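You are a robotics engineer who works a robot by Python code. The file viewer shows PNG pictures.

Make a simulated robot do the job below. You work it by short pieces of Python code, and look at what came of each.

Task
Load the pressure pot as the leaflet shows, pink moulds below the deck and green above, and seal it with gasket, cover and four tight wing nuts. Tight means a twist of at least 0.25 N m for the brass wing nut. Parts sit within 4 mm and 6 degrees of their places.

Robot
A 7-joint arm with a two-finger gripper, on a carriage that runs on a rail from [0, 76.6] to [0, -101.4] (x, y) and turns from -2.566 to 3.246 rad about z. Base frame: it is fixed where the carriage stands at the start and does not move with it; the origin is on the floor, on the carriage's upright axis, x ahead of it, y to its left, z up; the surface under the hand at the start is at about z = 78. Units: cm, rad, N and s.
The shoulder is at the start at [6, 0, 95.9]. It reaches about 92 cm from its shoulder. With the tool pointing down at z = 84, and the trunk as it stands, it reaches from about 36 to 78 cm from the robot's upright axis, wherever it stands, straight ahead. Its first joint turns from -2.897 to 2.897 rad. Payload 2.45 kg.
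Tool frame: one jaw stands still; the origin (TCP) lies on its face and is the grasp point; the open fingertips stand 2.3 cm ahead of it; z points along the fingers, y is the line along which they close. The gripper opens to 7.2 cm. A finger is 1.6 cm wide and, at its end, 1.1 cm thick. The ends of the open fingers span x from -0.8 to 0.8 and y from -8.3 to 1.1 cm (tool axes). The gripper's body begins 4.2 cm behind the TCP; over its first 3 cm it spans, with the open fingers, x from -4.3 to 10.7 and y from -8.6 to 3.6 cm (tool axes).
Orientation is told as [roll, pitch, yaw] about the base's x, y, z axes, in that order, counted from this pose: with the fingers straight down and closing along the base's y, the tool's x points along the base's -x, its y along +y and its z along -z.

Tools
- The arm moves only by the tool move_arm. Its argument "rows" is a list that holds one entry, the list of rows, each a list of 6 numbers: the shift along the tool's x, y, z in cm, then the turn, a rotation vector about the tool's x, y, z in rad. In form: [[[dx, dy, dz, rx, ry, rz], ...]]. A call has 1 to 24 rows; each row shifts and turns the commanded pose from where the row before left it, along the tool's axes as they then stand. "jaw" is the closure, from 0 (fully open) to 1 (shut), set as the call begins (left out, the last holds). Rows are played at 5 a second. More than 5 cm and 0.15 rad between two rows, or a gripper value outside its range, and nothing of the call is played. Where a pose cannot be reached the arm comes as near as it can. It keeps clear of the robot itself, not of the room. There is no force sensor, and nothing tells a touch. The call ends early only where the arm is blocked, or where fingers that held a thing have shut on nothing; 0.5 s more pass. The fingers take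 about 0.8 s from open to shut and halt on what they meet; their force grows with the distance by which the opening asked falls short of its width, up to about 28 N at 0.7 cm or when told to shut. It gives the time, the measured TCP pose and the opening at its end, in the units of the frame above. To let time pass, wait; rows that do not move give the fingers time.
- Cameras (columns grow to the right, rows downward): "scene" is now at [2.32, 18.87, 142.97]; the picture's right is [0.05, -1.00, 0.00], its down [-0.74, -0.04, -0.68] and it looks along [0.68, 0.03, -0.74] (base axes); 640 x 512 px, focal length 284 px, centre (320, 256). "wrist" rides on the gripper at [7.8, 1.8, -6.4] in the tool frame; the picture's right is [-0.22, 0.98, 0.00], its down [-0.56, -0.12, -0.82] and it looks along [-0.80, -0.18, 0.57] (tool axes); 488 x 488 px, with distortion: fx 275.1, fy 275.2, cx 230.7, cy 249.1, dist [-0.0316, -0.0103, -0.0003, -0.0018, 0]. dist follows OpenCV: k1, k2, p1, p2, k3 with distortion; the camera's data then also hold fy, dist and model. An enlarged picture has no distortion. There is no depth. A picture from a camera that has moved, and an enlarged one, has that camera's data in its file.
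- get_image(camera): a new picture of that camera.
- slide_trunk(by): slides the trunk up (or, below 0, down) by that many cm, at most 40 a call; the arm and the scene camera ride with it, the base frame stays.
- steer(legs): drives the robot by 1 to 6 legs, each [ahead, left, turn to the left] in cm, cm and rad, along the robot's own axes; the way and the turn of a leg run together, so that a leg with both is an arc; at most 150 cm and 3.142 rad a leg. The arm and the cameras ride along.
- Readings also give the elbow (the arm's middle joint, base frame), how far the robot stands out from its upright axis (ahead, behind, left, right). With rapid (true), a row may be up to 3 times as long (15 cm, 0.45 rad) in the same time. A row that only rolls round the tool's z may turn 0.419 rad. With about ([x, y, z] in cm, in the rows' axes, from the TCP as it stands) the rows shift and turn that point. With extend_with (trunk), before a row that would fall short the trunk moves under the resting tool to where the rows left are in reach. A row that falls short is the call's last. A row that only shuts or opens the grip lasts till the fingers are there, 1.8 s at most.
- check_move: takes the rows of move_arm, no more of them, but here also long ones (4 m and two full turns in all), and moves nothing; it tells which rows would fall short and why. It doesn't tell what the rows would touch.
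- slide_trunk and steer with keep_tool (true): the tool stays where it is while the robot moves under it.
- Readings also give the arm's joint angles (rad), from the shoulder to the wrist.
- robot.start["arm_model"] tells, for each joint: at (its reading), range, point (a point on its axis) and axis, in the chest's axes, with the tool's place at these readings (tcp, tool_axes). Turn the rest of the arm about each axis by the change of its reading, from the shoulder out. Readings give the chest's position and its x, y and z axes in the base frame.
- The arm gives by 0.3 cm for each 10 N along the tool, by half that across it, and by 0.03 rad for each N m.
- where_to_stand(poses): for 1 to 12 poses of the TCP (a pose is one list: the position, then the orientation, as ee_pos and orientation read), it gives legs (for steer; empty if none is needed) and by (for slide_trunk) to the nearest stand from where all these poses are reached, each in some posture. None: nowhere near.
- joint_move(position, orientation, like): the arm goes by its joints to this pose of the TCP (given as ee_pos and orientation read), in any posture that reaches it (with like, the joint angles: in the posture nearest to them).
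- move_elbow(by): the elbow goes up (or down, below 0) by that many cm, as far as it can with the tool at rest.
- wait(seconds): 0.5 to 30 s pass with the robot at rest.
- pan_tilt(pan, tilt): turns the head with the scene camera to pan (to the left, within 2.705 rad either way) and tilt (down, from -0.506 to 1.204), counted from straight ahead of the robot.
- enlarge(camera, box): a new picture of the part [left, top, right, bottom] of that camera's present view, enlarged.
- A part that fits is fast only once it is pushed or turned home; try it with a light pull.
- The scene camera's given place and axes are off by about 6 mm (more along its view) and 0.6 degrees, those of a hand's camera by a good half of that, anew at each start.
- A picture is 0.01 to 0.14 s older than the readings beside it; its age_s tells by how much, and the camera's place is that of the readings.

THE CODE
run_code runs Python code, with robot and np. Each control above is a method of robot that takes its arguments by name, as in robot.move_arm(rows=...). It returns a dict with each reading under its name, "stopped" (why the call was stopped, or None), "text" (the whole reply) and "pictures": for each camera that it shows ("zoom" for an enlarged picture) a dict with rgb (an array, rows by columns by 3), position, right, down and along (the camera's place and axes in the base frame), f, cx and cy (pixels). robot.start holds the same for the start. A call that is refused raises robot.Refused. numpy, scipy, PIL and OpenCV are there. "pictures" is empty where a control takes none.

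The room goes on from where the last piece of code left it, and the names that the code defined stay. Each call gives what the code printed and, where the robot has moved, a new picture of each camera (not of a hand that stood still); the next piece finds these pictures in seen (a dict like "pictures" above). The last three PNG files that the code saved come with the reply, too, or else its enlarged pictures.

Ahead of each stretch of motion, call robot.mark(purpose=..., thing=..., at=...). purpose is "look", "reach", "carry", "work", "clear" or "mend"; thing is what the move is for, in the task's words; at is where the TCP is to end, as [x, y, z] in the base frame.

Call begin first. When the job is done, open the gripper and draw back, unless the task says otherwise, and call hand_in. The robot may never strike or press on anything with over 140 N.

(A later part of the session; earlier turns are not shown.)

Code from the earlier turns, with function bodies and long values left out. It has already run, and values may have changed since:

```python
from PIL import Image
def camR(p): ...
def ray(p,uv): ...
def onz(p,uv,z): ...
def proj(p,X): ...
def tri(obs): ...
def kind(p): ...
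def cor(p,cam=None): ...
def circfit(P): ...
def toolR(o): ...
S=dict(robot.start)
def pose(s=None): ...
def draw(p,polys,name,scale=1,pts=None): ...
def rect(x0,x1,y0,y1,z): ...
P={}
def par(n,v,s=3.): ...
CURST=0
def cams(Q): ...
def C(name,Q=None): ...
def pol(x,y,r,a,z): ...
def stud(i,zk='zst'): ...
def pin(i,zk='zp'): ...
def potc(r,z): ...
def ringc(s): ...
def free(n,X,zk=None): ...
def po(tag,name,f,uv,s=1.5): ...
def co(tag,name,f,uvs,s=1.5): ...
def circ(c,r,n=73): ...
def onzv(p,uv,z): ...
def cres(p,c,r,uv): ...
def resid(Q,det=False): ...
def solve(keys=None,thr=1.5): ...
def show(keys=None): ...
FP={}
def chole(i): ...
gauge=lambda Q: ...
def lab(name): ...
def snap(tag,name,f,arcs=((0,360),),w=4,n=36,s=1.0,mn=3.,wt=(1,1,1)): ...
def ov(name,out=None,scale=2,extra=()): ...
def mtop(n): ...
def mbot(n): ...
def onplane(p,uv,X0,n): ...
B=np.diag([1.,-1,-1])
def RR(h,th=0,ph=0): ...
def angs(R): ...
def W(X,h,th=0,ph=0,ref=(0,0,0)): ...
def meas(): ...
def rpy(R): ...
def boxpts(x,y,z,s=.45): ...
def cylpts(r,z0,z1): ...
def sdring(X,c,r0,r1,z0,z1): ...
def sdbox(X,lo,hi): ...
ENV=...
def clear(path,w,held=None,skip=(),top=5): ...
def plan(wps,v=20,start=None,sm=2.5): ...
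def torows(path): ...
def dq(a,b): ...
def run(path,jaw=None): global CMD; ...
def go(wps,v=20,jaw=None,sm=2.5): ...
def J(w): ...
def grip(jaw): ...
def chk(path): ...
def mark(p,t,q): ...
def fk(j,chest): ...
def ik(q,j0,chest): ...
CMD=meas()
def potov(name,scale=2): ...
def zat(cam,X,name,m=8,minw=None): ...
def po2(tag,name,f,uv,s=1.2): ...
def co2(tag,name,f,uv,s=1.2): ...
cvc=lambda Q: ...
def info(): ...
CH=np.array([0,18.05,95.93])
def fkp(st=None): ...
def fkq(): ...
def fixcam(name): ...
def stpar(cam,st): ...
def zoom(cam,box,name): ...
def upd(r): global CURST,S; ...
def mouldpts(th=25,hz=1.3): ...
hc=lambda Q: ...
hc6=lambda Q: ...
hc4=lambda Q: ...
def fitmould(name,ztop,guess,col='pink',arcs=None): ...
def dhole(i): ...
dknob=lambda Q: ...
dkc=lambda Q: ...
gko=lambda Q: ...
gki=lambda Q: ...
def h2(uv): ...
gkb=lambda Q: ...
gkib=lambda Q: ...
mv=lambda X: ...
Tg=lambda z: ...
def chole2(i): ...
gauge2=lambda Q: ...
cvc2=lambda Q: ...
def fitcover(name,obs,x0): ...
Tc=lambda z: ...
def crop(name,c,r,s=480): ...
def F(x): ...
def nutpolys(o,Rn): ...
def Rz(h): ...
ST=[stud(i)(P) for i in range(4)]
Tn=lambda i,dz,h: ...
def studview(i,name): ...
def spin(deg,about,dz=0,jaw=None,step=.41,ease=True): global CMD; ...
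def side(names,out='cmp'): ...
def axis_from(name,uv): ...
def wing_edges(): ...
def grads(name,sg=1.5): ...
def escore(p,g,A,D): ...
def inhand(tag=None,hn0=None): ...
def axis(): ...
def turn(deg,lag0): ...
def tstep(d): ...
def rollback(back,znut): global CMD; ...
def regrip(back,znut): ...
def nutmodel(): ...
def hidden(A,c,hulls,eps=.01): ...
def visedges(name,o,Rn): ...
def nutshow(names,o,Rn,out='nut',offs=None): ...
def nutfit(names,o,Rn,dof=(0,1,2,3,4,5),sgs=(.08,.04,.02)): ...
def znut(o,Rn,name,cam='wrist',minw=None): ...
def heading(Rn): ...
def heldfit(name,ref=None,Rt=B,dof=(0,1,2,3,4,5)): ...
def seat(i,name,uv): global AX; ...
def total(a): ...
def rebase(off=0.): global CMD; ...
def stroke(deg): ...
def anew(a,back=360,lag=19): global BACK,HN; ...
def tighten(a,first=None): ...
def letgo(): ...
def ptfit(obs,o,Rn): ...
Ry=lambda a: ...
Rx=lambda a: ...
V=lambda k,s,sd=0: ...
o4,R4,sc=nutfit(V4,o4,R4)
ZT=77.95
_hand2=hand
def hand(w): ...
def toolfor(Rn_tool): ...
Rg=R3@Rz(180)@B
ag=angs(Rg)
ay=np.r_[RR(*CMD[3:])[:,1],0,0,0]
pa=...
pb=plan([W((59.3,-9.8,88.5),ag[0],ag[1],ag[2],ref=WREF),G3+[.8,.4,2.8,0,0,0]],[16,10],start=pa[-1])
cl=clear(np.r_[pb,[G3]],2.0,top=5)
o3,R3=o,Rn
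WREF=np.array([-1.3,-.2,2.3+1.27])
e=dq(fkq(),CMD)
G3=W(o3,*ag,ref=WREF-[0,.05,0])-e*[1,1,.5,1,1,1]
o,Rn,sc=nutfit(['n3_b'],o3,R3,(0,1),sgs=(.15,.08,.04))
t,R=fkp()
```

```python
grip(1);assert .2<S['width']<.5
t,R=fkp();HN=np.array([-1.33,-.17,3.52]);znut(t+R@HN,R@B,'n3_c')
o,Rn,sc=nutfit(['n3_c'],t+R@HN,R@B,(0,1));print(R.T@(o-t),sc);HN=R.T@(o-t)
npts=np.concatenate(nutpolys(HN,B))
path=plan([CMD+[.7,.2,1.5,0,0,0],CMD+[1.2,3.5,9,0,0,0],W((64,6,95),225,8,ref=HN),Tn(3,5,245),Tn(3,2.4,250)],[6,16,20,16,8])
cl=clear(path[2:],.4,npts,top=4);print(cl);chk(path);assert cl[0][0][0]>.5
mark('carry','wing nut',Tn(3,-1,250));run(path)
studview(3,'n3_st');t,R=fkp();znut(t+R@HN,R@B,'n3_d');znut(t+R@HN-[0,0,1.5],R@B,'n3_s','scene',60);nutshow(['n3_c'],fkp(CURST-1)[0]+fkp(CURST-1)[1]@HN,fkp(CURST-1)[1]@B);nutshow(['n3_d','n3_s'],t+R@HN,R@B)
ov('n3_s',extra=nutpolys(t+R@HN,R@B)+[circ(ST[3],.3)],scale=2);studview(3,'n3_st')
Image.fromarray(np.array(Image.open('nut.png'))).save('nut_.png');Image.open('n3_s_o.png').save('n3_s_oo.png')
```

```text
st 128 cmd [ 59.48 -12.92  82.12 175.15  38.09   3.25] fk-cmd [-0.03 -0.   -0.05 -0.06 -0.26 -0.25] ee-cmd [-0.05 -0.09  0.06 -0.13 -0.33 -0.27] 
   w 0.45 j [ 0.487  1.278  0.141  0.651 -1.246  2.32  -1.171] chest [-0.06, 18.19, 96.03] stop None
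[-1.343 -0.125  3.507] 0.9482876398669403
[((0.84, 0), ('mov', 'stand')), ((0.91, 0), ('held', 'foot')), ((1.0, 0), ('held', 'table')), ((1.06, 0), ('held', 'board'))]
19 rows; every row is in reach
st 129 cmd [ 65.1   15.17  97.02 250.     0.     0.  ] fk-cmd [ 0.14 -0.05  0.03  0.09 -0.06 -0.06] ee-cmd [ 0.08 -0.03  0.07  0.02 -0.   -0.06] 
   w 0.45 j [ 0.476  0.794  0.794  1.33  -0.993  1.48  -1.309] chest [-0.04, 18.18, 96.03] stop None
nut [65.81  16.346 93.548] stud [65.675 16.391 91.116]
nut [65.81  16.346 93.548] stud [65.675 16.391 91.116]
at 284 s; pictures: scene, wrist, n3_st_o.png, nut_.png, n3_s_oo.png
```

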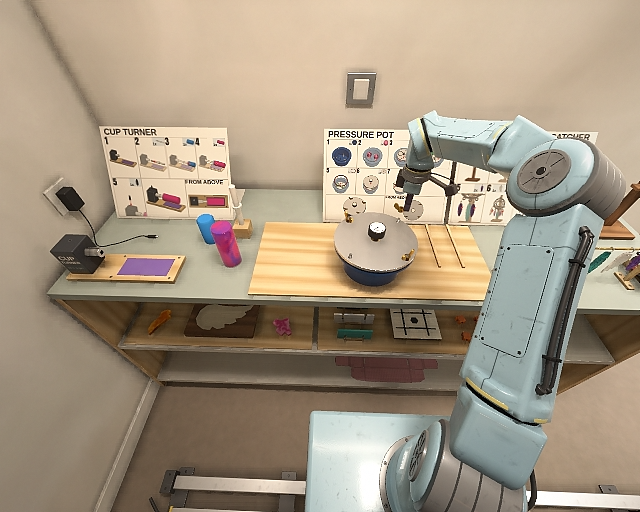

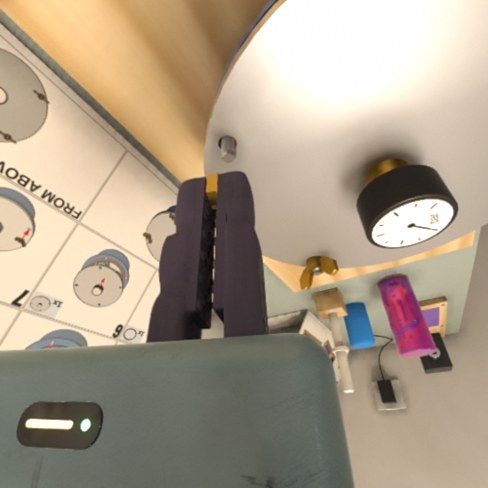

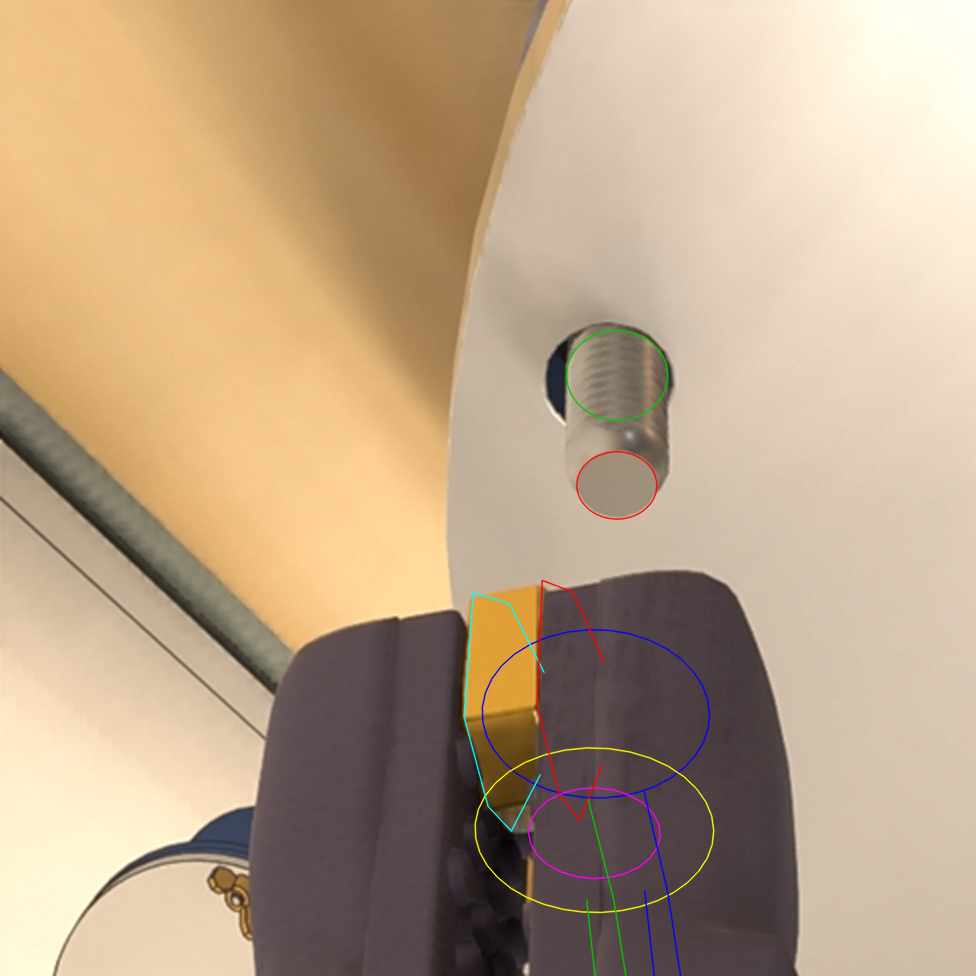

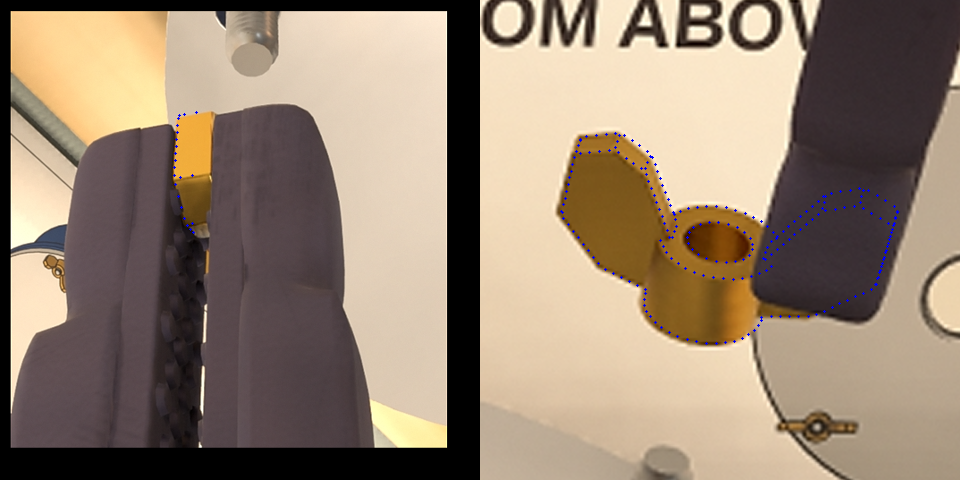

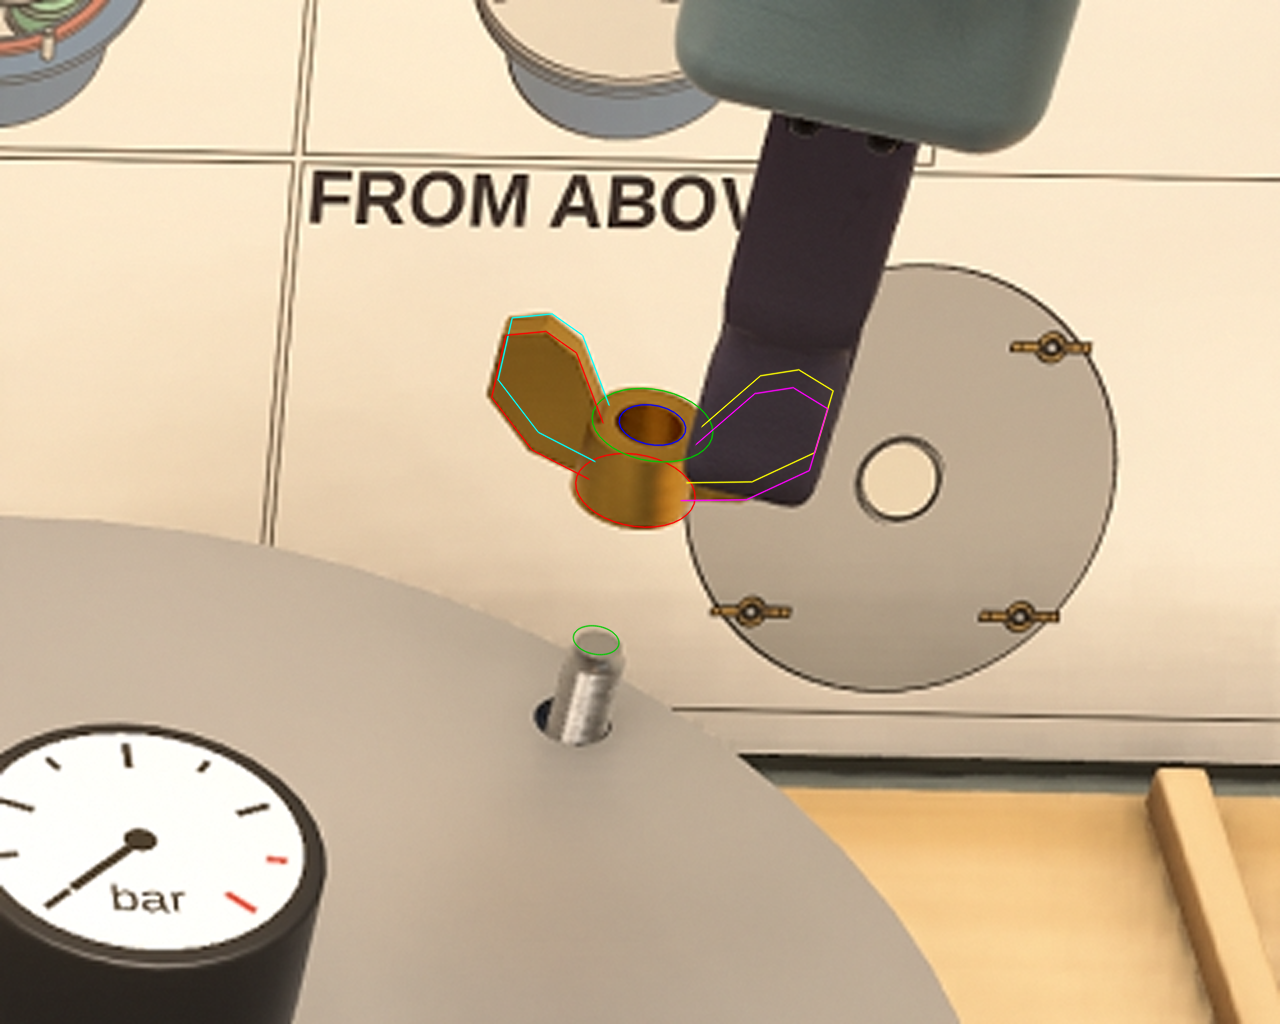

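```python
HN=np.array([-1.38,-.13,3.5])
s=onz(C('n3_st'),h2((617,484)),P['zst']);t,R=fkp();X=t+R@HN;d=s-X;print(s,d)
mark('work','wing nut',CMD+[0,0,-3.5,0,0,0])
go([CMD+[d[0],d[1],-1.5,0,0,0],CMD+[d[0],d[1],d[2]-.85-.12,0,0,0]],[4,2],sm=2)
AX=(CMD[:3]+RR(*CMD[3:])@HN)[:2]
t,R=fkp();print(t+R@HN)
zat('scene',[ST[3]],'n3_s2',minw=50);ov('n3_s2',extra=nutpolys(np.r_[ST[3][:2],90.25],Rz(250))+[circ(ST[3],.3)],scale=1)
```

```text
[65.664 16.382 91.116] [-0.164  0.003 -2.439]
st 130 cmd [ 64.93  15.17  93.61 250.     0.     0.  ] fk-cmd [0.13 0.03 0.17 0.06 0.06 0.11] ee-cmd [ 0.12  0.02  0.24 -0.04  0.11  0.  ] 
   w 0.45 j [ 0.478  0.822  0.782  1.388 -0.99   1.386 -1.243] chest [-0.07, 18.17, 96.03] stop None
[65.666 16.457 90.282]
at 286 s; pictures: scene, wrist, n3_s2.png, n3_s2_o.png
```

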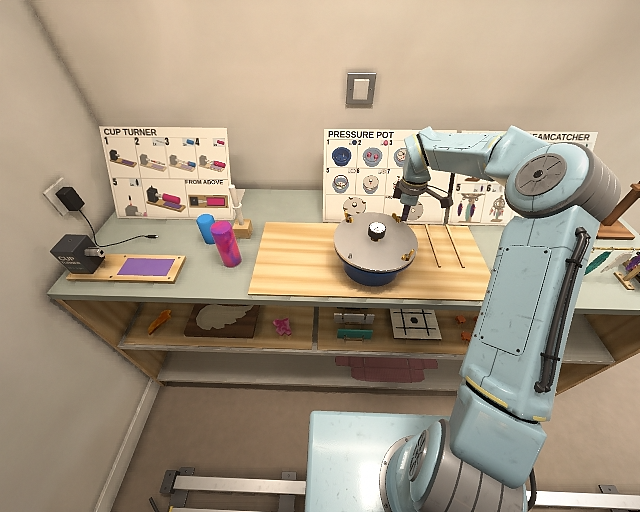

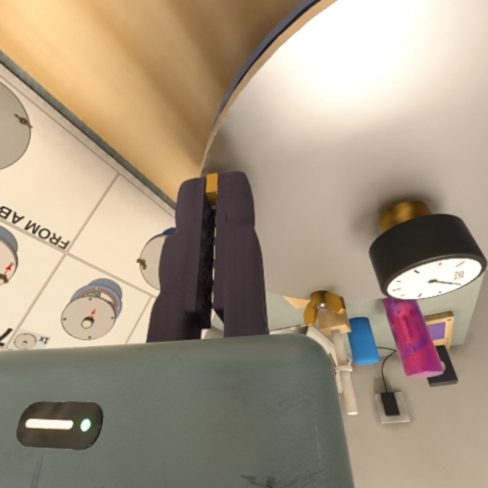

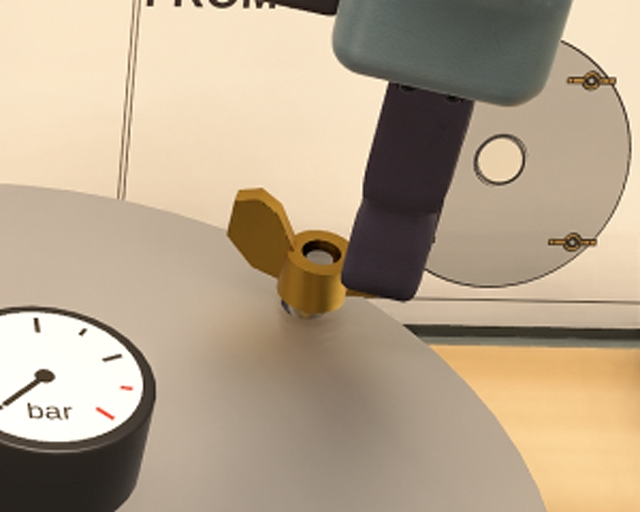

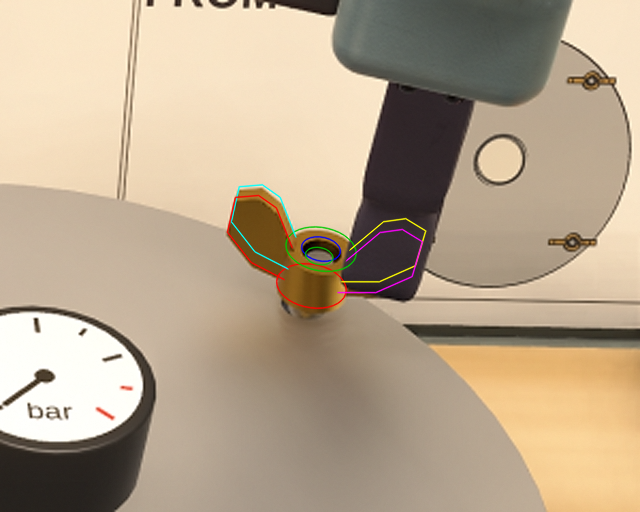

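```python
H0=250.;BACK=0;US=[]
for k in range(2): spin(119,HN,dz=.04,step=.148)
AX=ST[3][:2]-[.08,0]
a=anew(0,lag=22);zoom('wrist',[165,155,247,237],f'u{CURST}');US.append(f'u{CURST}');assert 14<a<28
a=stroke(360);side(US)
```

```text
st 131 cmd [ 64.72  17.55  93.57 131.     0.     0.  ] fk-cmd [ 0.14 -0.05  0.29 -0.06 -0.35 -0.11] ee-cmd [ 0.14 -0.04  0.21 -0.1  -0.23 -0.11] 
   w 0.45 j [ 0.248  0.721  0.408  1.403 -0.658  1.265  0.719] chest [0.01, 18.18, 95.85] stop None
st 132 cmd [66.91 16.59 93.53 12.    0.    0.  ] fk-cmd [ 0.09 -0.05  0.15  0.03  0.38 -0.45] ee-cmd [ 0.13 -0.06  0.25  0.01  0.46 -0.34] 
   w 0.45 j [-0.019  0.744 -0.075  1.302 -0.307  1.283  2.515] chest [0.17, 18.09, 95.94] stop None
st 133 cmd [66.91 16.59 93.53 12.    0.    0.  ] fk-cmd [ 0.02 -0.04  0.15 -0.19  0.11 -0.03] ee-cmd [-0.11 -0.1   0.18 -0.22  0.06 -0.11] 
   w 3.01 j [-0.016  0.745 -0.073  1.3   -0.305  1.292  2.512] chest [0.14, 18.08, 95.94] stop None
st 134 cmd [ 65.47  15.69  92.77 350.     0.     0.  ] fk-cmd [-0.   -0.07  0.1   0.05  0.14 -0.17] ee-cmd [ 0.01 -0.07  0.19  0.17 -0.   -0.06] 
   w 3.01 j [ 0.546  0.915  0.97   1.382 -1.192  1.47  -2.908] chest [0.12, 18.1, 95.95] stop None
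st 135 cmd [ 65.47  15.69  92.77 350.     0.     0.  ] fk-cmd [-0.02 -0.04  0.1   0.07  0.07 -0.08] ee-cmd [ 0.01 -0.03  0.18  0.17 -0.    0.  ] 
   w 1.36 j [ 0.546  0.915  0.97   1.382 -1.19   1.47  -2.909] chest [0.12, 18.11, 95.94] stop None
   wing lag 26.0 dz 0.20 score 0.85 nut [65.57 16.32 90.  ]
st 136 cmd [ 65.71  17.05  92.7  170.     0.     0.  ] fk-cmd [ 0.15 -0.07  0.25  0.02 -0.46 -0.08] ee-cmd [ 0.18 -0.04  0.09  0.15 -0.29 -0.06] 
   w 1.36 j [ 0.318  0.778  0.532  1.368 -0.773  1.293  0.086] chest [0.04, 18.16, 95.97] stop None
   wing lag 25.9 dz 0.18 score 0.89 nut [65.77 16.3  90.11]
   nut turned 414
st 137 cmd [ 65.47  15.69  92.64 -10.     0.     0.  ] fk-cmd [-0.02  0.03  0.22 -0.19 -0.03  0.02] ee-cmd [-0.06  0.14  0.18 -0.12 -0.    0.06] 
   w 1.36 j [-0.073  0.724 -0.192  1.381 -0.195  1.236  2.833] chest [0.02, 18.15, 95.96] stop None
   wing lag 25.2 dz 0.18 score 0.87 nut [65.57 16.4  90.03]
   nut turned 595
at 311 s; pictures: scene, wrist, t137.png, u137.png, cmp.png
```

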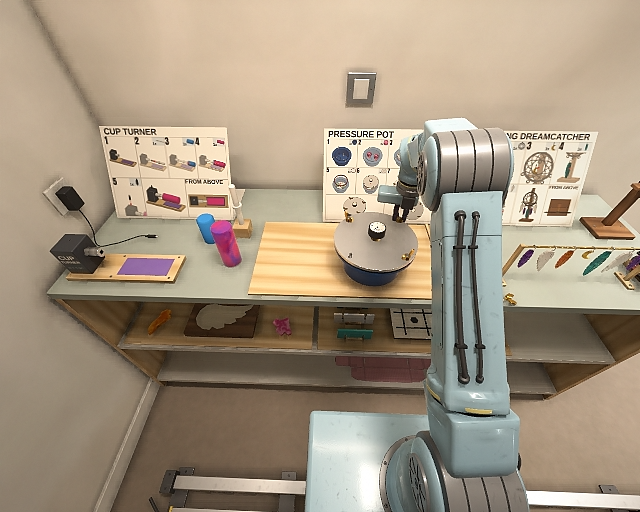

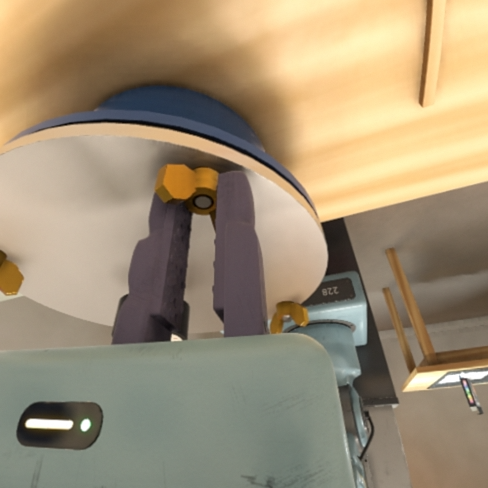

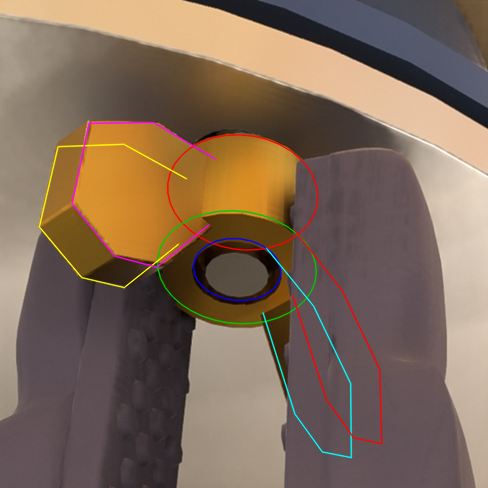

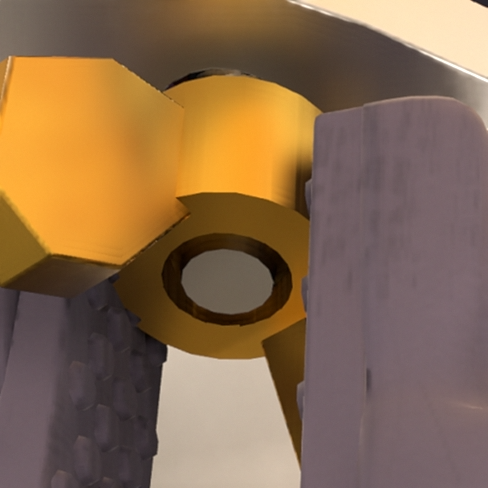

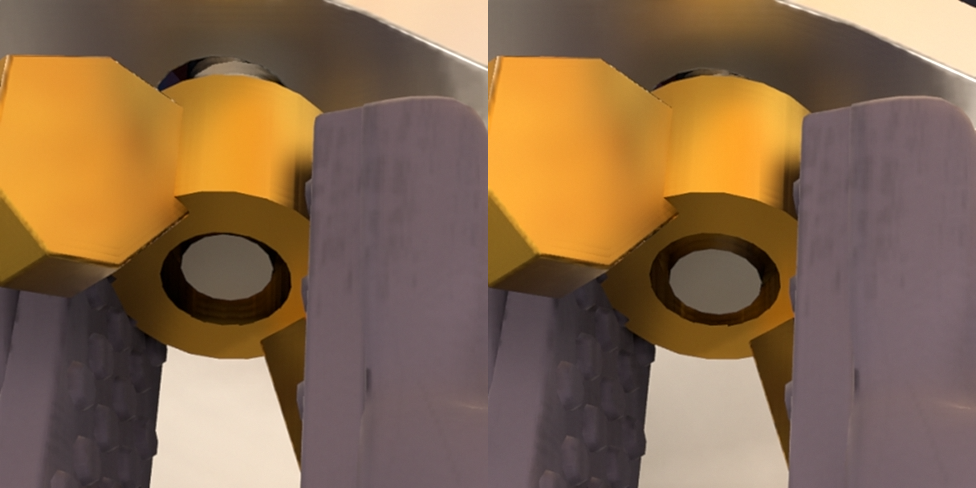

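```python
for k in range(2):
    a=anew(a,lag=24);assert 14<a<28
    a=stroke(360)
a=anew(a,back=180,lag=-12)
a=turn(1436-total(a),0);print('nut turned',total(a));zoom('wrist',[165,155,247,237],f'u{CURST}');US.append(f'u{CURST}');side(US[-2:]+['u120'])
```

```text
st 138 cmd [ 65.47  15.69  92.64 -10.     0.     0.  ] fk-cmd [ 0.05 -0.07  0.34  0.33  0.06 -0.12] ee-cmd [ 0.01  0.11  0.29  0.34 -0.06  0.06] 
   w 2.96 j [-0.072  0.724 -0.192  1.377 -0.199  1.239  2.824] chest [0.01, 18.15, 95.96] stop None
st 139 cmd [ 65.49  15.69  92.64 351.2    0.     0.  ] fk-cmd [-0.   -0.04  0.06  0.11  0.15  0.1 ] ee-cmd [ 0.03  0.02  0.03  0.11 -0.    0.06] 
   w 2.96 j [ 0.548  0.918  0.972  1.384 -1.19   1.464 -2.927] chest [0.02, 18.16, 95.92] stop None
st 140 cmd [ 65.49  15.69  92.64 351.2    0.     0.  ] fk-cmd [-0.   -0.04  0.06  0.11  0.15  0.1 ] ee-cmd [ 0.04  0.07  0.02  0.11 -0.    0.06] 
   w 1.36 j [ 0.548  0.918  0.972  1.384 -1.19   1.464 -2.927] chest [0.02, 18.17, 95.92] stop None
   wing lag 23.9 dz 0.03 score 0.86 nut [65.6  16.33 90.02]
st 141 cmd [ 65.7   17.05  92.58 171.2    0.     0.  ] fk-cmd [ 0.09  0.01  0.12  0.53 -0.41 -0.32] ee-cmd [ 0.04 -0.07  0.07  0.49 -0.4  -0.29] 
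   w 1.36 j [ 0.309  0.775  0.513  1.375 -0.75   1.278  0.051] chest [0.05, 18.18, 95.93] stop None
   wing lag 23.7 dz -0.00 score 0.93 nut [65.71 16.39 90.03]
   nut turned 775
st 142 cmd [65.49 15.69 92.52 -8.8   0.    0.  ] fk-cmd [-0.01  0.01 -0.05  0.18 -0.17  0.04] ee-cmd [-0.12 -0.02  0.05 -0.   -0.23  0.11] 
   w 1.36 j [-0.07   0.73  -0.188  1.382 -0.194  1.23   2.808] chest [0.09, 18.2, 95.98] stop None
   wing lag 24.2 dz -0.00 score 0.86 nut [65.58 16.38 89.81]
   nut turned 955
st 143 cmd [65.49 15.69 92.52 -8.8   0.    0.  ] fk-cmd [ 0.03 -0.08  0.15 -0.03 -0.08  0.14] ee-cmd [ 0.01 -0.12  0.1  -0.12 -0.17  0.11] 
   w 2.97 j [-0.068  0.728 -0.188  1.379 -0.194  1.234  2.808] chest [0.09, 18.19, 95.98] stop None
st 144 cmd [ 65.49  15.69  92.52 351.44   0.     0.  ] fk-cmd [ 0.01 -0.03  0.14  0.22  0.16  0.05] ee-cmd [ 0.02 -0.01  0.17  0.17  0.11 -0.  ] 
   w 2.97 j [ 0.55   0.922  0.979  1.384 -1.199  1.468 -2.93 ] chest [0.02, 18.14, 95.91] stop None
st 145 cmd [ 65.49  15.69  92.52 351.44   0.     0.  ] fk-cmd [-0.01  0.    0.14  0.19  0.1   0.14] ee-cmd [ 0.02  0.03  0.17  0.17  0.11 -0.  ] 
   w 1.33 j [ 0.55   0.922  0.979  1.384 -1.197  1.468 -2.93 ] chest [0.01, 18.14, 95.91] stop None
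   wing lag 24.3 dz 0.07 score 0.86 nut [65.59 16.38 89.93]
st 146 cmd [ 65.7   17.05  92.46 171.44   0.     0.  ] fk-cmd [ 0.06  0.02  0.07  0.23 -0.21 -0.13] ee-cmd [ 0.11  0.04  0.09  0.08 -0.17 -0.06] 
   w 1.33 j [ 0.305  0.777  0.508  1.375 -0.75   1.279  0.052] chest [0.1, 18.16, 95.96] stop None
   wing lag 24.2 dz 0.07 score 0.93 nut [65.67 16.4  89.79]
   nut turned 1134
st 147 cmd [65.49 15.69 92.39 -8.56  0.    0.  ] fk-cmd [0.02 0.07 0.02 0.49 0.11 0.18] ee-cmd [0.01 0.03 0.12 0.39 0.06 0.06] 
   w 1.33 j [-0.08   0.73  -0.204  1.386 -0.176  1.222  2.791] chest [0.05, 18.16, 95.93] stop None
   wing lag 24.6 dz 0.08 score 0.87 nut [65.61 16.45 89.68]
   nut turned 1314
st 148 cmd [65.49 15.69 92.39 -8.56  0.    0.  ] fk-cmd [ 0.01 -0.07  0.21  0.39  0.12  0.13] ee-cmd [ 0.1  -0.04  0.29  0.39  0.17  0.06] 
   w 2.95 j [-0.079  0.728 -0.206  1.384 -0.178  1.227  2.789] chest [0.06, 18.16, 95.93] stop None
st 149 cmd [ 65.26  17.02  92.39 208.05   0.     0.  ] fk-cmd [-0.04 -0.06  0.07  0.18 -0.14 -0.02] ee-cmd [ 0.01 -0.03  0.16  0.02 -0.29  0.06] 
   w 2.95 j [ 0.365  0.789  0.609  1.4   -0.833  1.293 -0.534] chest [-0.01, 18.16, 95.83] stop None
st 150 cmd [ 65.26  17.02  92.39 208.05   0.     0.  ] fk-cmd [ 0.02 -0.07  0.13  0.24 -0.24  0.02] ee-cmd [ 0.03 -0.08  0.16  0.08 -0.29 -0.06] 
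   w 1.44 j [ 0.365  0.789  0.609  1.398 -0.833  1.293 -0.536] chest [-0.02, 18.15, 95.83] stop None
   wing lag -13.9 dz -0.09 score 0.94 nut [65.62 16.34 89.95]
st 151 cmd [66.28 16.38 92.35 87.9   0.    0.  ] fk-cmd [ 0.07 -0.    0.18  0.17 -0.08 -0.33] ee-cmd [ 0.1   0.08  0.16  0.03 -0.11 -0.29] 
   w 1.44 j [ 0.14   0.747  0.197  1.347 -0.499  1.243  1.342] chest [-0.02, 18.25, 95.85] stop None
   wing lag -13.8 dz -0.05 score 0.95 nut [65.67 16.4  89.92]
nut turned 1435.9038376808167
at 352 s; pictures: scene, wrist, t151.png, u151.png, cmp.png
```

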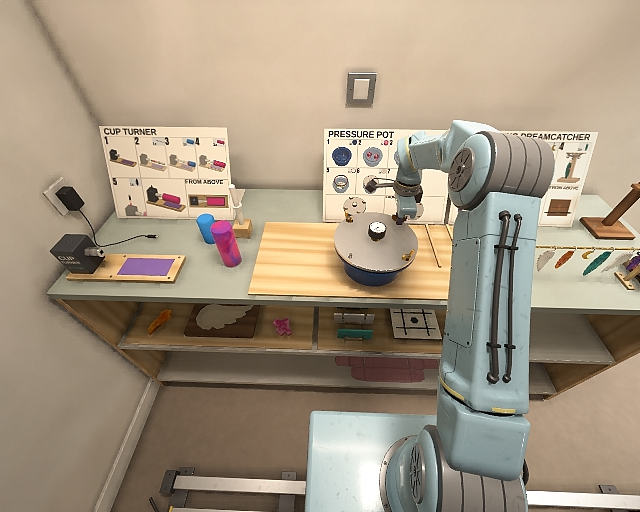

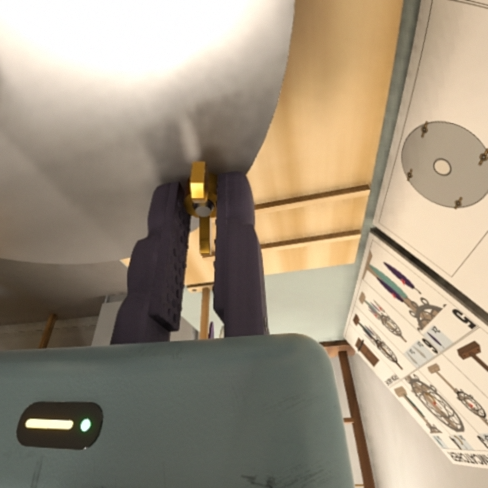

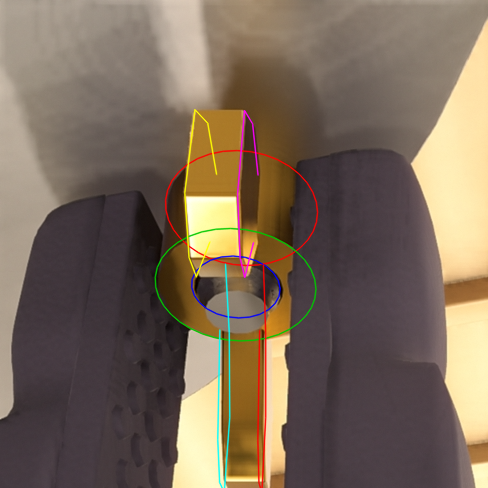

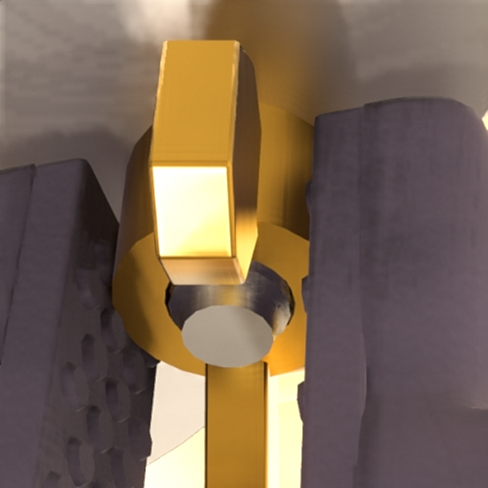

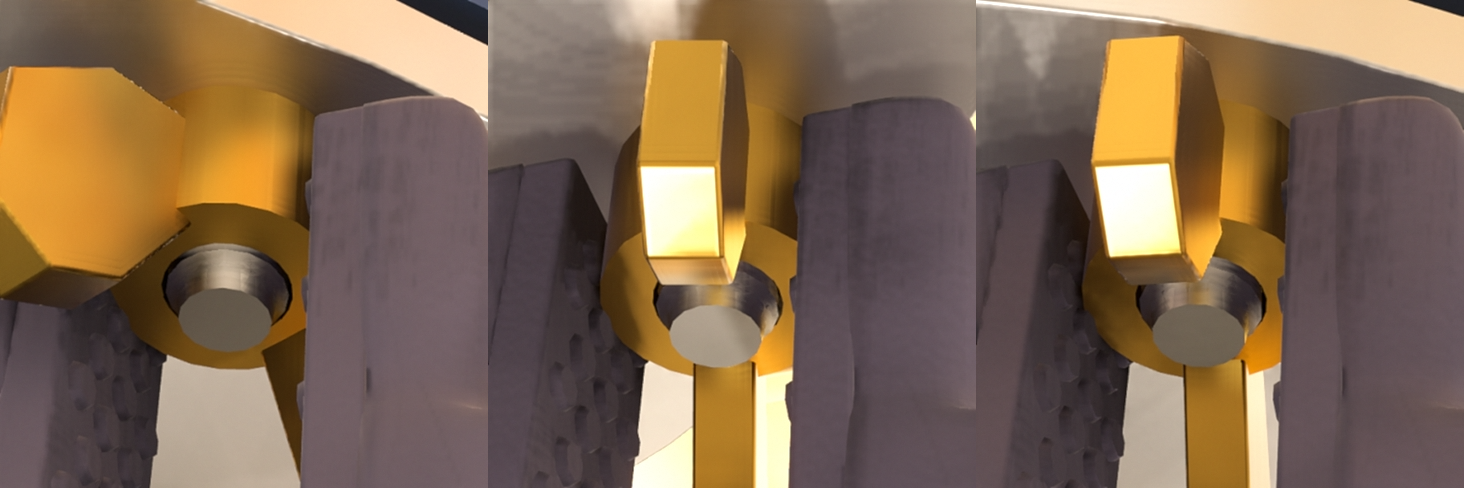

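```python
a,e=tighten(a)
assert e>1.0
letgo()
ENV['nutC']=lambda X:sdring(X,ST[3],0,2.1,89.7,92.05)
def grasp4(o,Rn,th=50,gap=.3,zc=.06):
    ax=Rn[:,2].copy();ax[2]=0;ax/=np.linalg.norm(ax);h=np.degrees(np.arctan2(-ax[1],-ax[0]));Rt=RR(h,th)
    tip=max((o+Rn@V(0,1,sd) for sd in(1,-1)),key=lambda X:X@Rt[:,1])
    apex=o+ax*1.55+Rt[:,1]*((tip-o)@Rt[:,1]+gap);apex[2]=o[2]-.76+zc
    return W(apex,h,th,ref=(-.8,0,2.3))
G4=grasp4(o4,R4);print(G4);print(clear([G4],5.2,top=6))
jj,e=ik(G4,np.array([.8,1,.1,1.4,0,1.6,0]),CH);print(jj,e,fk(jj,CH)[2][3:])
```

```text
st 152 cmd [65.75 15.74 92.35 14.    0.    0.  ] fk-cmd [ 0.07  0.01  0.09  1.09 -0.01  0.04] ee-cmd [-0.01 -0.15  0.2   0.82  0.06  0.06] 
   w 1.44 j [-0.028  0.733 -0.115  1.368 -0.25   1.23   2.436] chest [-0.06, 18.23, 95.82] stop None
   wing lag 33.2 dz 0.08 score 0.84 nut [65.64 16.41 89.71]
   nut heading 48.3  give 1.09 deg (ee 0.82)
   total 1461.7
st 153 cmd [65.69 15.73 92.35  9.    0.    0.  ] fk-cmd [ 0.05 -0.01  0.17  1.14  0.06  0.05] ee-cmd [-0.   -0.15  0.2   0.95 -0.06  0.06] 
   w 1.44 j [-0.042  0.731 -0.14   1.372 -0.23   1.229  2.508] chest [-0.03, 18.23, 95.82] stop None
   wing lag 34.6 dz 0.07 score 0.82 nut [65.62 16.4  89.79]
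   nut heading 44.7  give 1.14 deg (ee 0.95)
   total 1465.3
st 154 cmd [65.69 15.73 92.35  9.    0.    0.  ] fk-cmd [ 0.05 -0.11  0.24  0.32  0.11 -0.1 ] ee-cmd [ 0.02 -0.18  0.19  0.26  0.11 -0.17] 
   w 3.23 j [-0.044  0.73  -0.145  1.372 -0.229  1.229  2.52 ] chest [-0.04, 18.22, 95.82] stop None
spring-back deg 0.8147907701151951 0.6875493541569995 Nm 0.47402605511234575
[ 49.295 -15.725  80.096  74.103  50.      0.   ]
[((0.05, 0), ('fix', 'table')), ((0.07, 0), ('cam', 'stand')), ((0.67, 0), ('mov', 'table')), ((0.9, 0), ('fix', 'foot')), ((1.16, 0), ('brk', 'stand')), ((1.55, 0), ('motor', 'table'))]
[0.903 1.039 0.052 1.367 0.177 1.628 0.138] 0.000688452296508875 [[ 29.022 -10.829 113.206]
 [ 35.458 -18.207 108.092]
 [ 45.482 -29.107  91.765]
 [ 46.953 -23.954  87.262]]
at 356 s; pictures: scene, wrist, t152.png, t153.png
```

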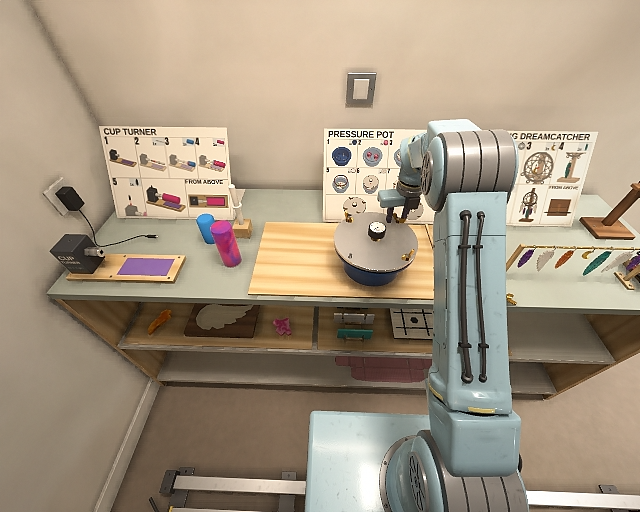

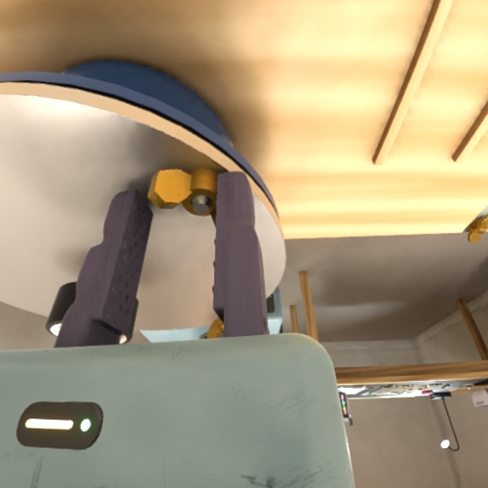

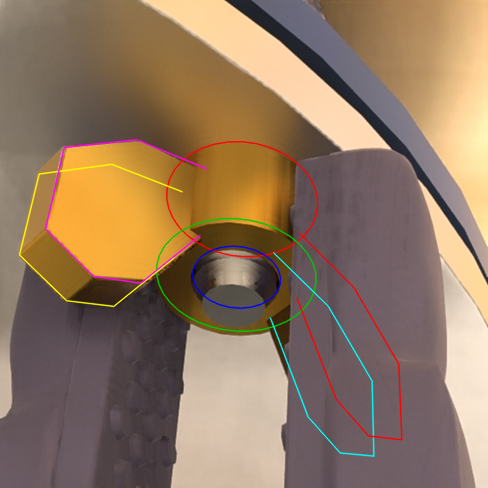

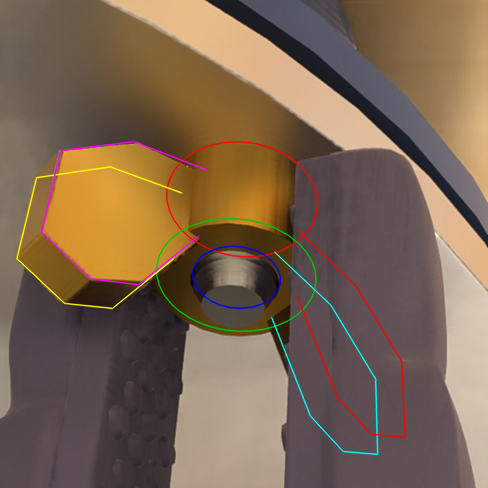

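```python
print('feather tip',tri([(C('lying_s'),(442,165)),(C('nuts_s2'),(566,176)),(C('lying_w'),(62,379))]))
ENV['stand']=lambda X:np.minimum(sdbox(X,(54.4,-14.1,70),(55.8,-12.7,91.8)),sdbox(X,(54.3,-60,82),(56.,-14,91.8)))
G4=grasp4(o4,R4,48)
ay=np.r_[RR(*CMD[3:])[:,1],0,0,0]
pa=plan([CMD+.3*ay+[0,0,.3,4,0,0],CMD+.3*ay+[0,0,4,6,0,0],np.r_[51,0,99,55,22,0],G4+[-2,2,11,0,-4,0],G4+[-.3,0,2.8,0,0,0]],[4,14,22,20,12])
print(clear(np.r_[pa[4:],[G4]],5.2,top=8));chk(np.r_[pa,[G4]])
zoom('scene',[490,215,640,335],'fe_s')
```

```text
feather tip (array([ 55.057, -16.634,  82.984]), np.float64(0.10565427159809113))
[((0.05, 15), ('fix', 'table')), ((0.67, 15), ('mov', 'table')), ((0.88, 15), ('fix', 'foot')), ((0.89, 15), ('cam', 'stand')), ((1.8, 15), ('motor', 'table')), ((2.03, 15), ('brk', 'stand')), ((2.06, 15), ('mov', 'board')), ((2.26, 15), ('fix', 'board'))]
19 rows; every row is in reach
at 356 s; pictures: scene, wrist, fe_s.png
```

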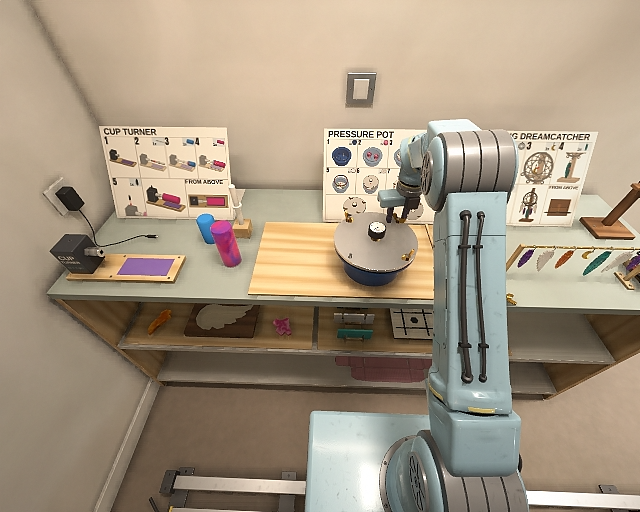

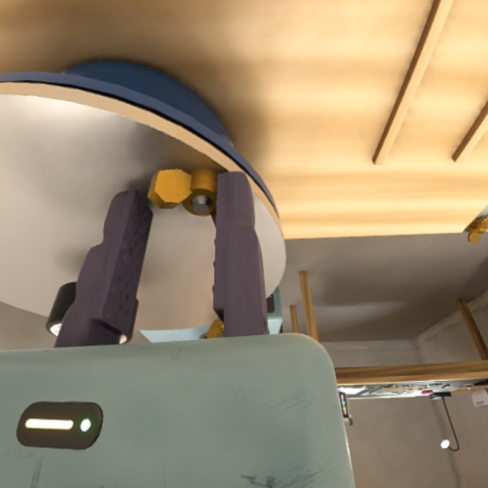

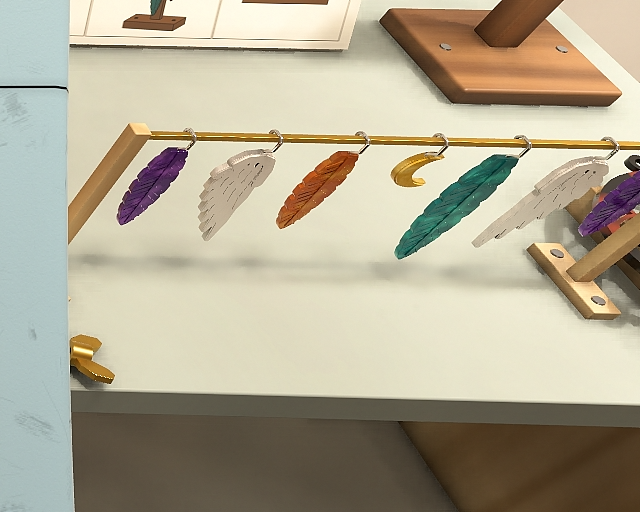

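```python
mark('reach','wing nut',G4);run(pa,J(5.2));print(S['elbow'])
znut(o4,R4,'n4_a');o,Rn,sc=nutfit(['n4_a'],o4,R4,(0,1),sgs=(.15,.08,.04));print(o,sc);o,Rn,sc=nutfit(['n4_a'],o,Rn);print(o,Rn,sc);nutshow(['n4_a'],o,Rn)
zoom('wrist',[0,0,488,488],'n4_wide');ov('n4_wide',extra=[FP['boardNR'](P)[None],FP['screw1'](P)[None],FP['screw2'](P)[None]])
```

```text
st 155 cmd [ 49.02 -15.65  82.94  74.1   48.     0.  ] fk-cmd [ 0.16 -0.03  0.29  0.06 -0.13  0.06] ee-cmd [ 0.09 -0.02  0.2   0.01 -0.1   0.06] 
   w 5.25 j [ 1.082  1.004  0.379  1.391 -0.038  1.51   0.394] chest [0.03, 18.12, 95.9] stop None
[24.01, -13.19, 114.86]
[ 47.804 -12.413  78.704] 0.9818266023271403
[ 47.856 -12.409  78.818] [[ 0.935  0.199 -0.292]
 [-0.276 -0.107 -0.955]
 [-0.221  0.974 -0.045]] 0.9584425344412482
at 360 s; pictures: scene, wrist, nut.png, n4_wide.png, n4_wide_o.png
```

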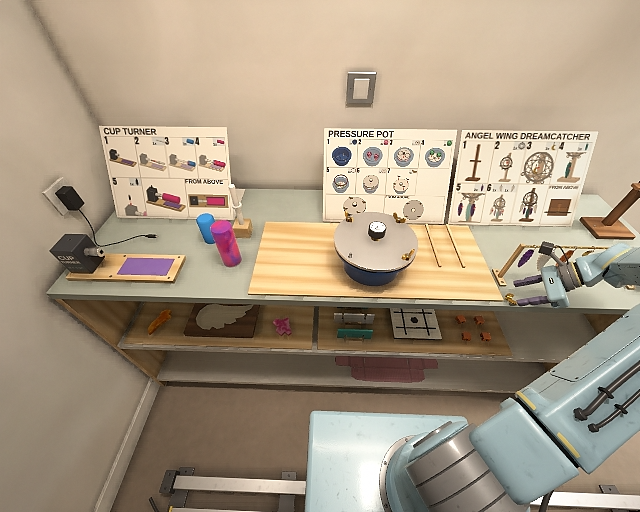

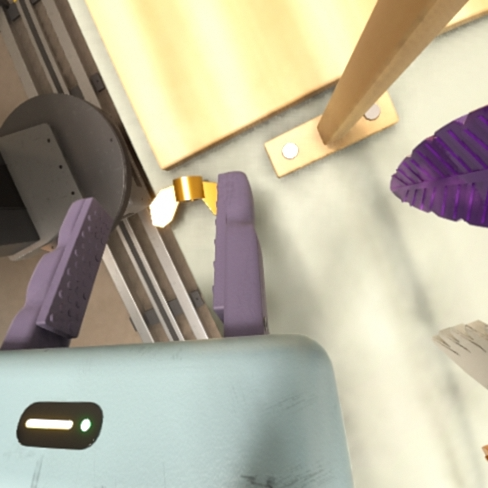

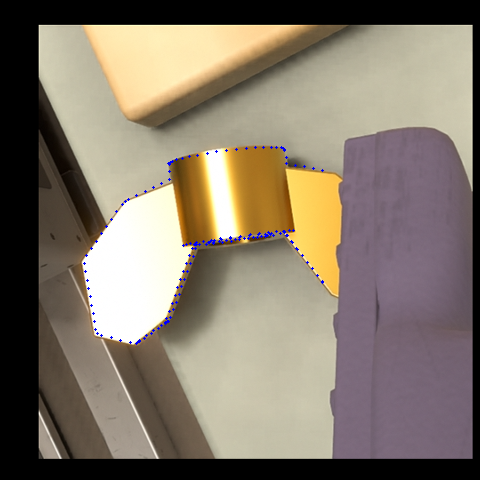

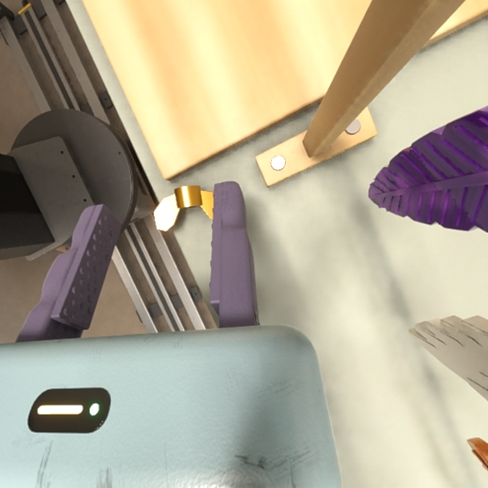

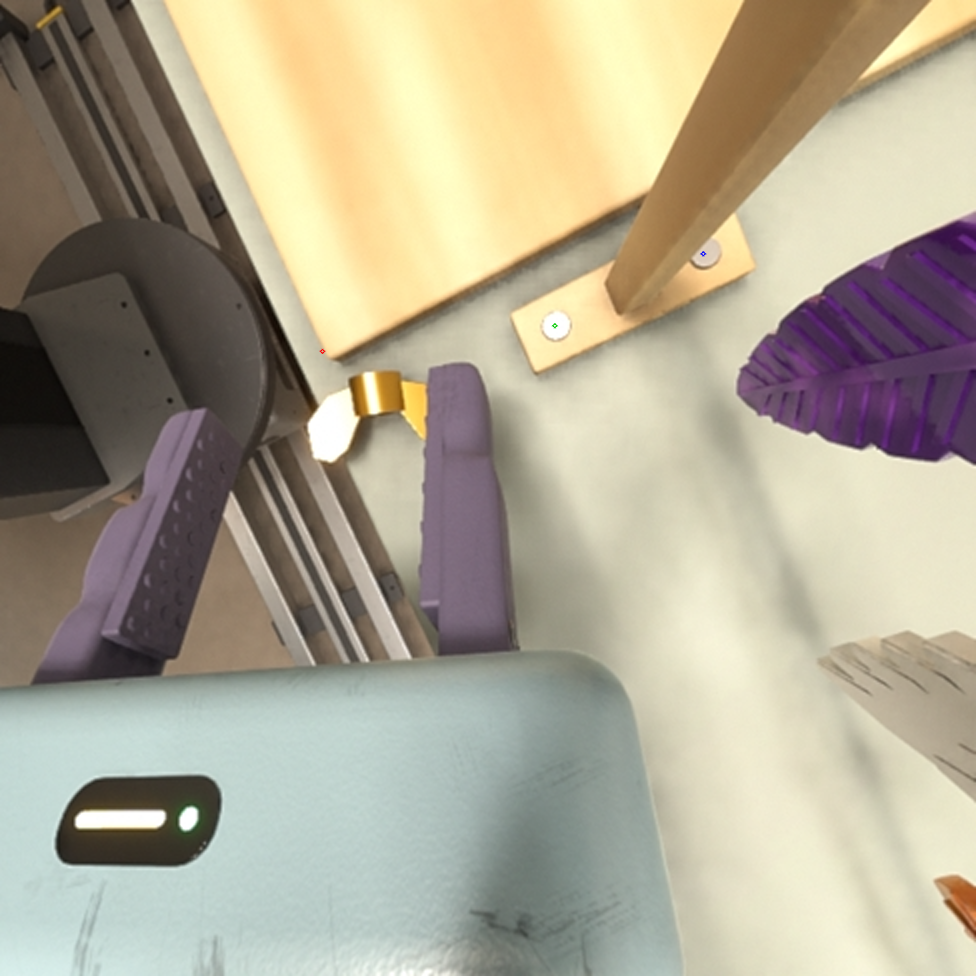

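```python
o4=np.array([47.81,-12.41,78.71]);e=dq(fkq(),CMD)
Ga=grasp4(o4,R4,48,gap=.35,zc=.05)-e*[1,1,.8,1,1,1];Gb=grasp4(o4,R4,48,gap=.15,zc=.05)-e*[1,1,.8,1,1,1]
go([Ga+[0,0,1.6,0,0,0],Ga+[0,0,.1,0,0,0],Gb],[4,3,1],sm=1.5)
t,R=fkp();print('apex',t+R@[-.8,0,2.3])
znut(o4,R4,'n4_b');znut(o4,R4,'n4_bs','scene',45);o,Rn,sc=nutfit(['n4_b'],o4,R4,(0,1),sgs=(.15,.08,.04));print(o,sc);nutshow(['n4_b','n4_bs'],o,Rn)
print([(R.T@(o+Rn@V(k,s,sd)-t)).round(2) for s,sd in((1,1),(-1,-1)) for k in(0,1)])
ov('n4_bs',extra=[rect(-.8,.8,0,1.1,2.3)@R.T+t,rect(-.8,.8,-6.35,-5.25,2.3)@R.T+t],scale=1)
```

```text
st 156 cmd [ 49.02 -15.6   79.9   74.04  48.13  -0.06] fk-cmd [ 0.3  -0.09  0.4   0.23 -0.32  0.  ] ee-cmd [ 0.18 -0.09  0.18  0.08 -0.23  0.12] 
   w 5.25 j [ 1.073  1.054  0.367  1.382 -0.023  1.466  0.384] chest [0.04, 18.12, 95.9] stop None
apex [ 49.634 -14.574  78.166]
[ 47.786 -12.379  78.71 ] 0.9767415800616128
[array([-0.27, -0.33,  2.54]), array([-0.93, -0.33,  1.8 ]), array([ 0.21, -4.42,  2.12]), array([-0.45, -4.43,  1.38])]
at 362 s; pictures: scene, wrist, n4_bs.png, nut.png, n4_bs_o.png
```

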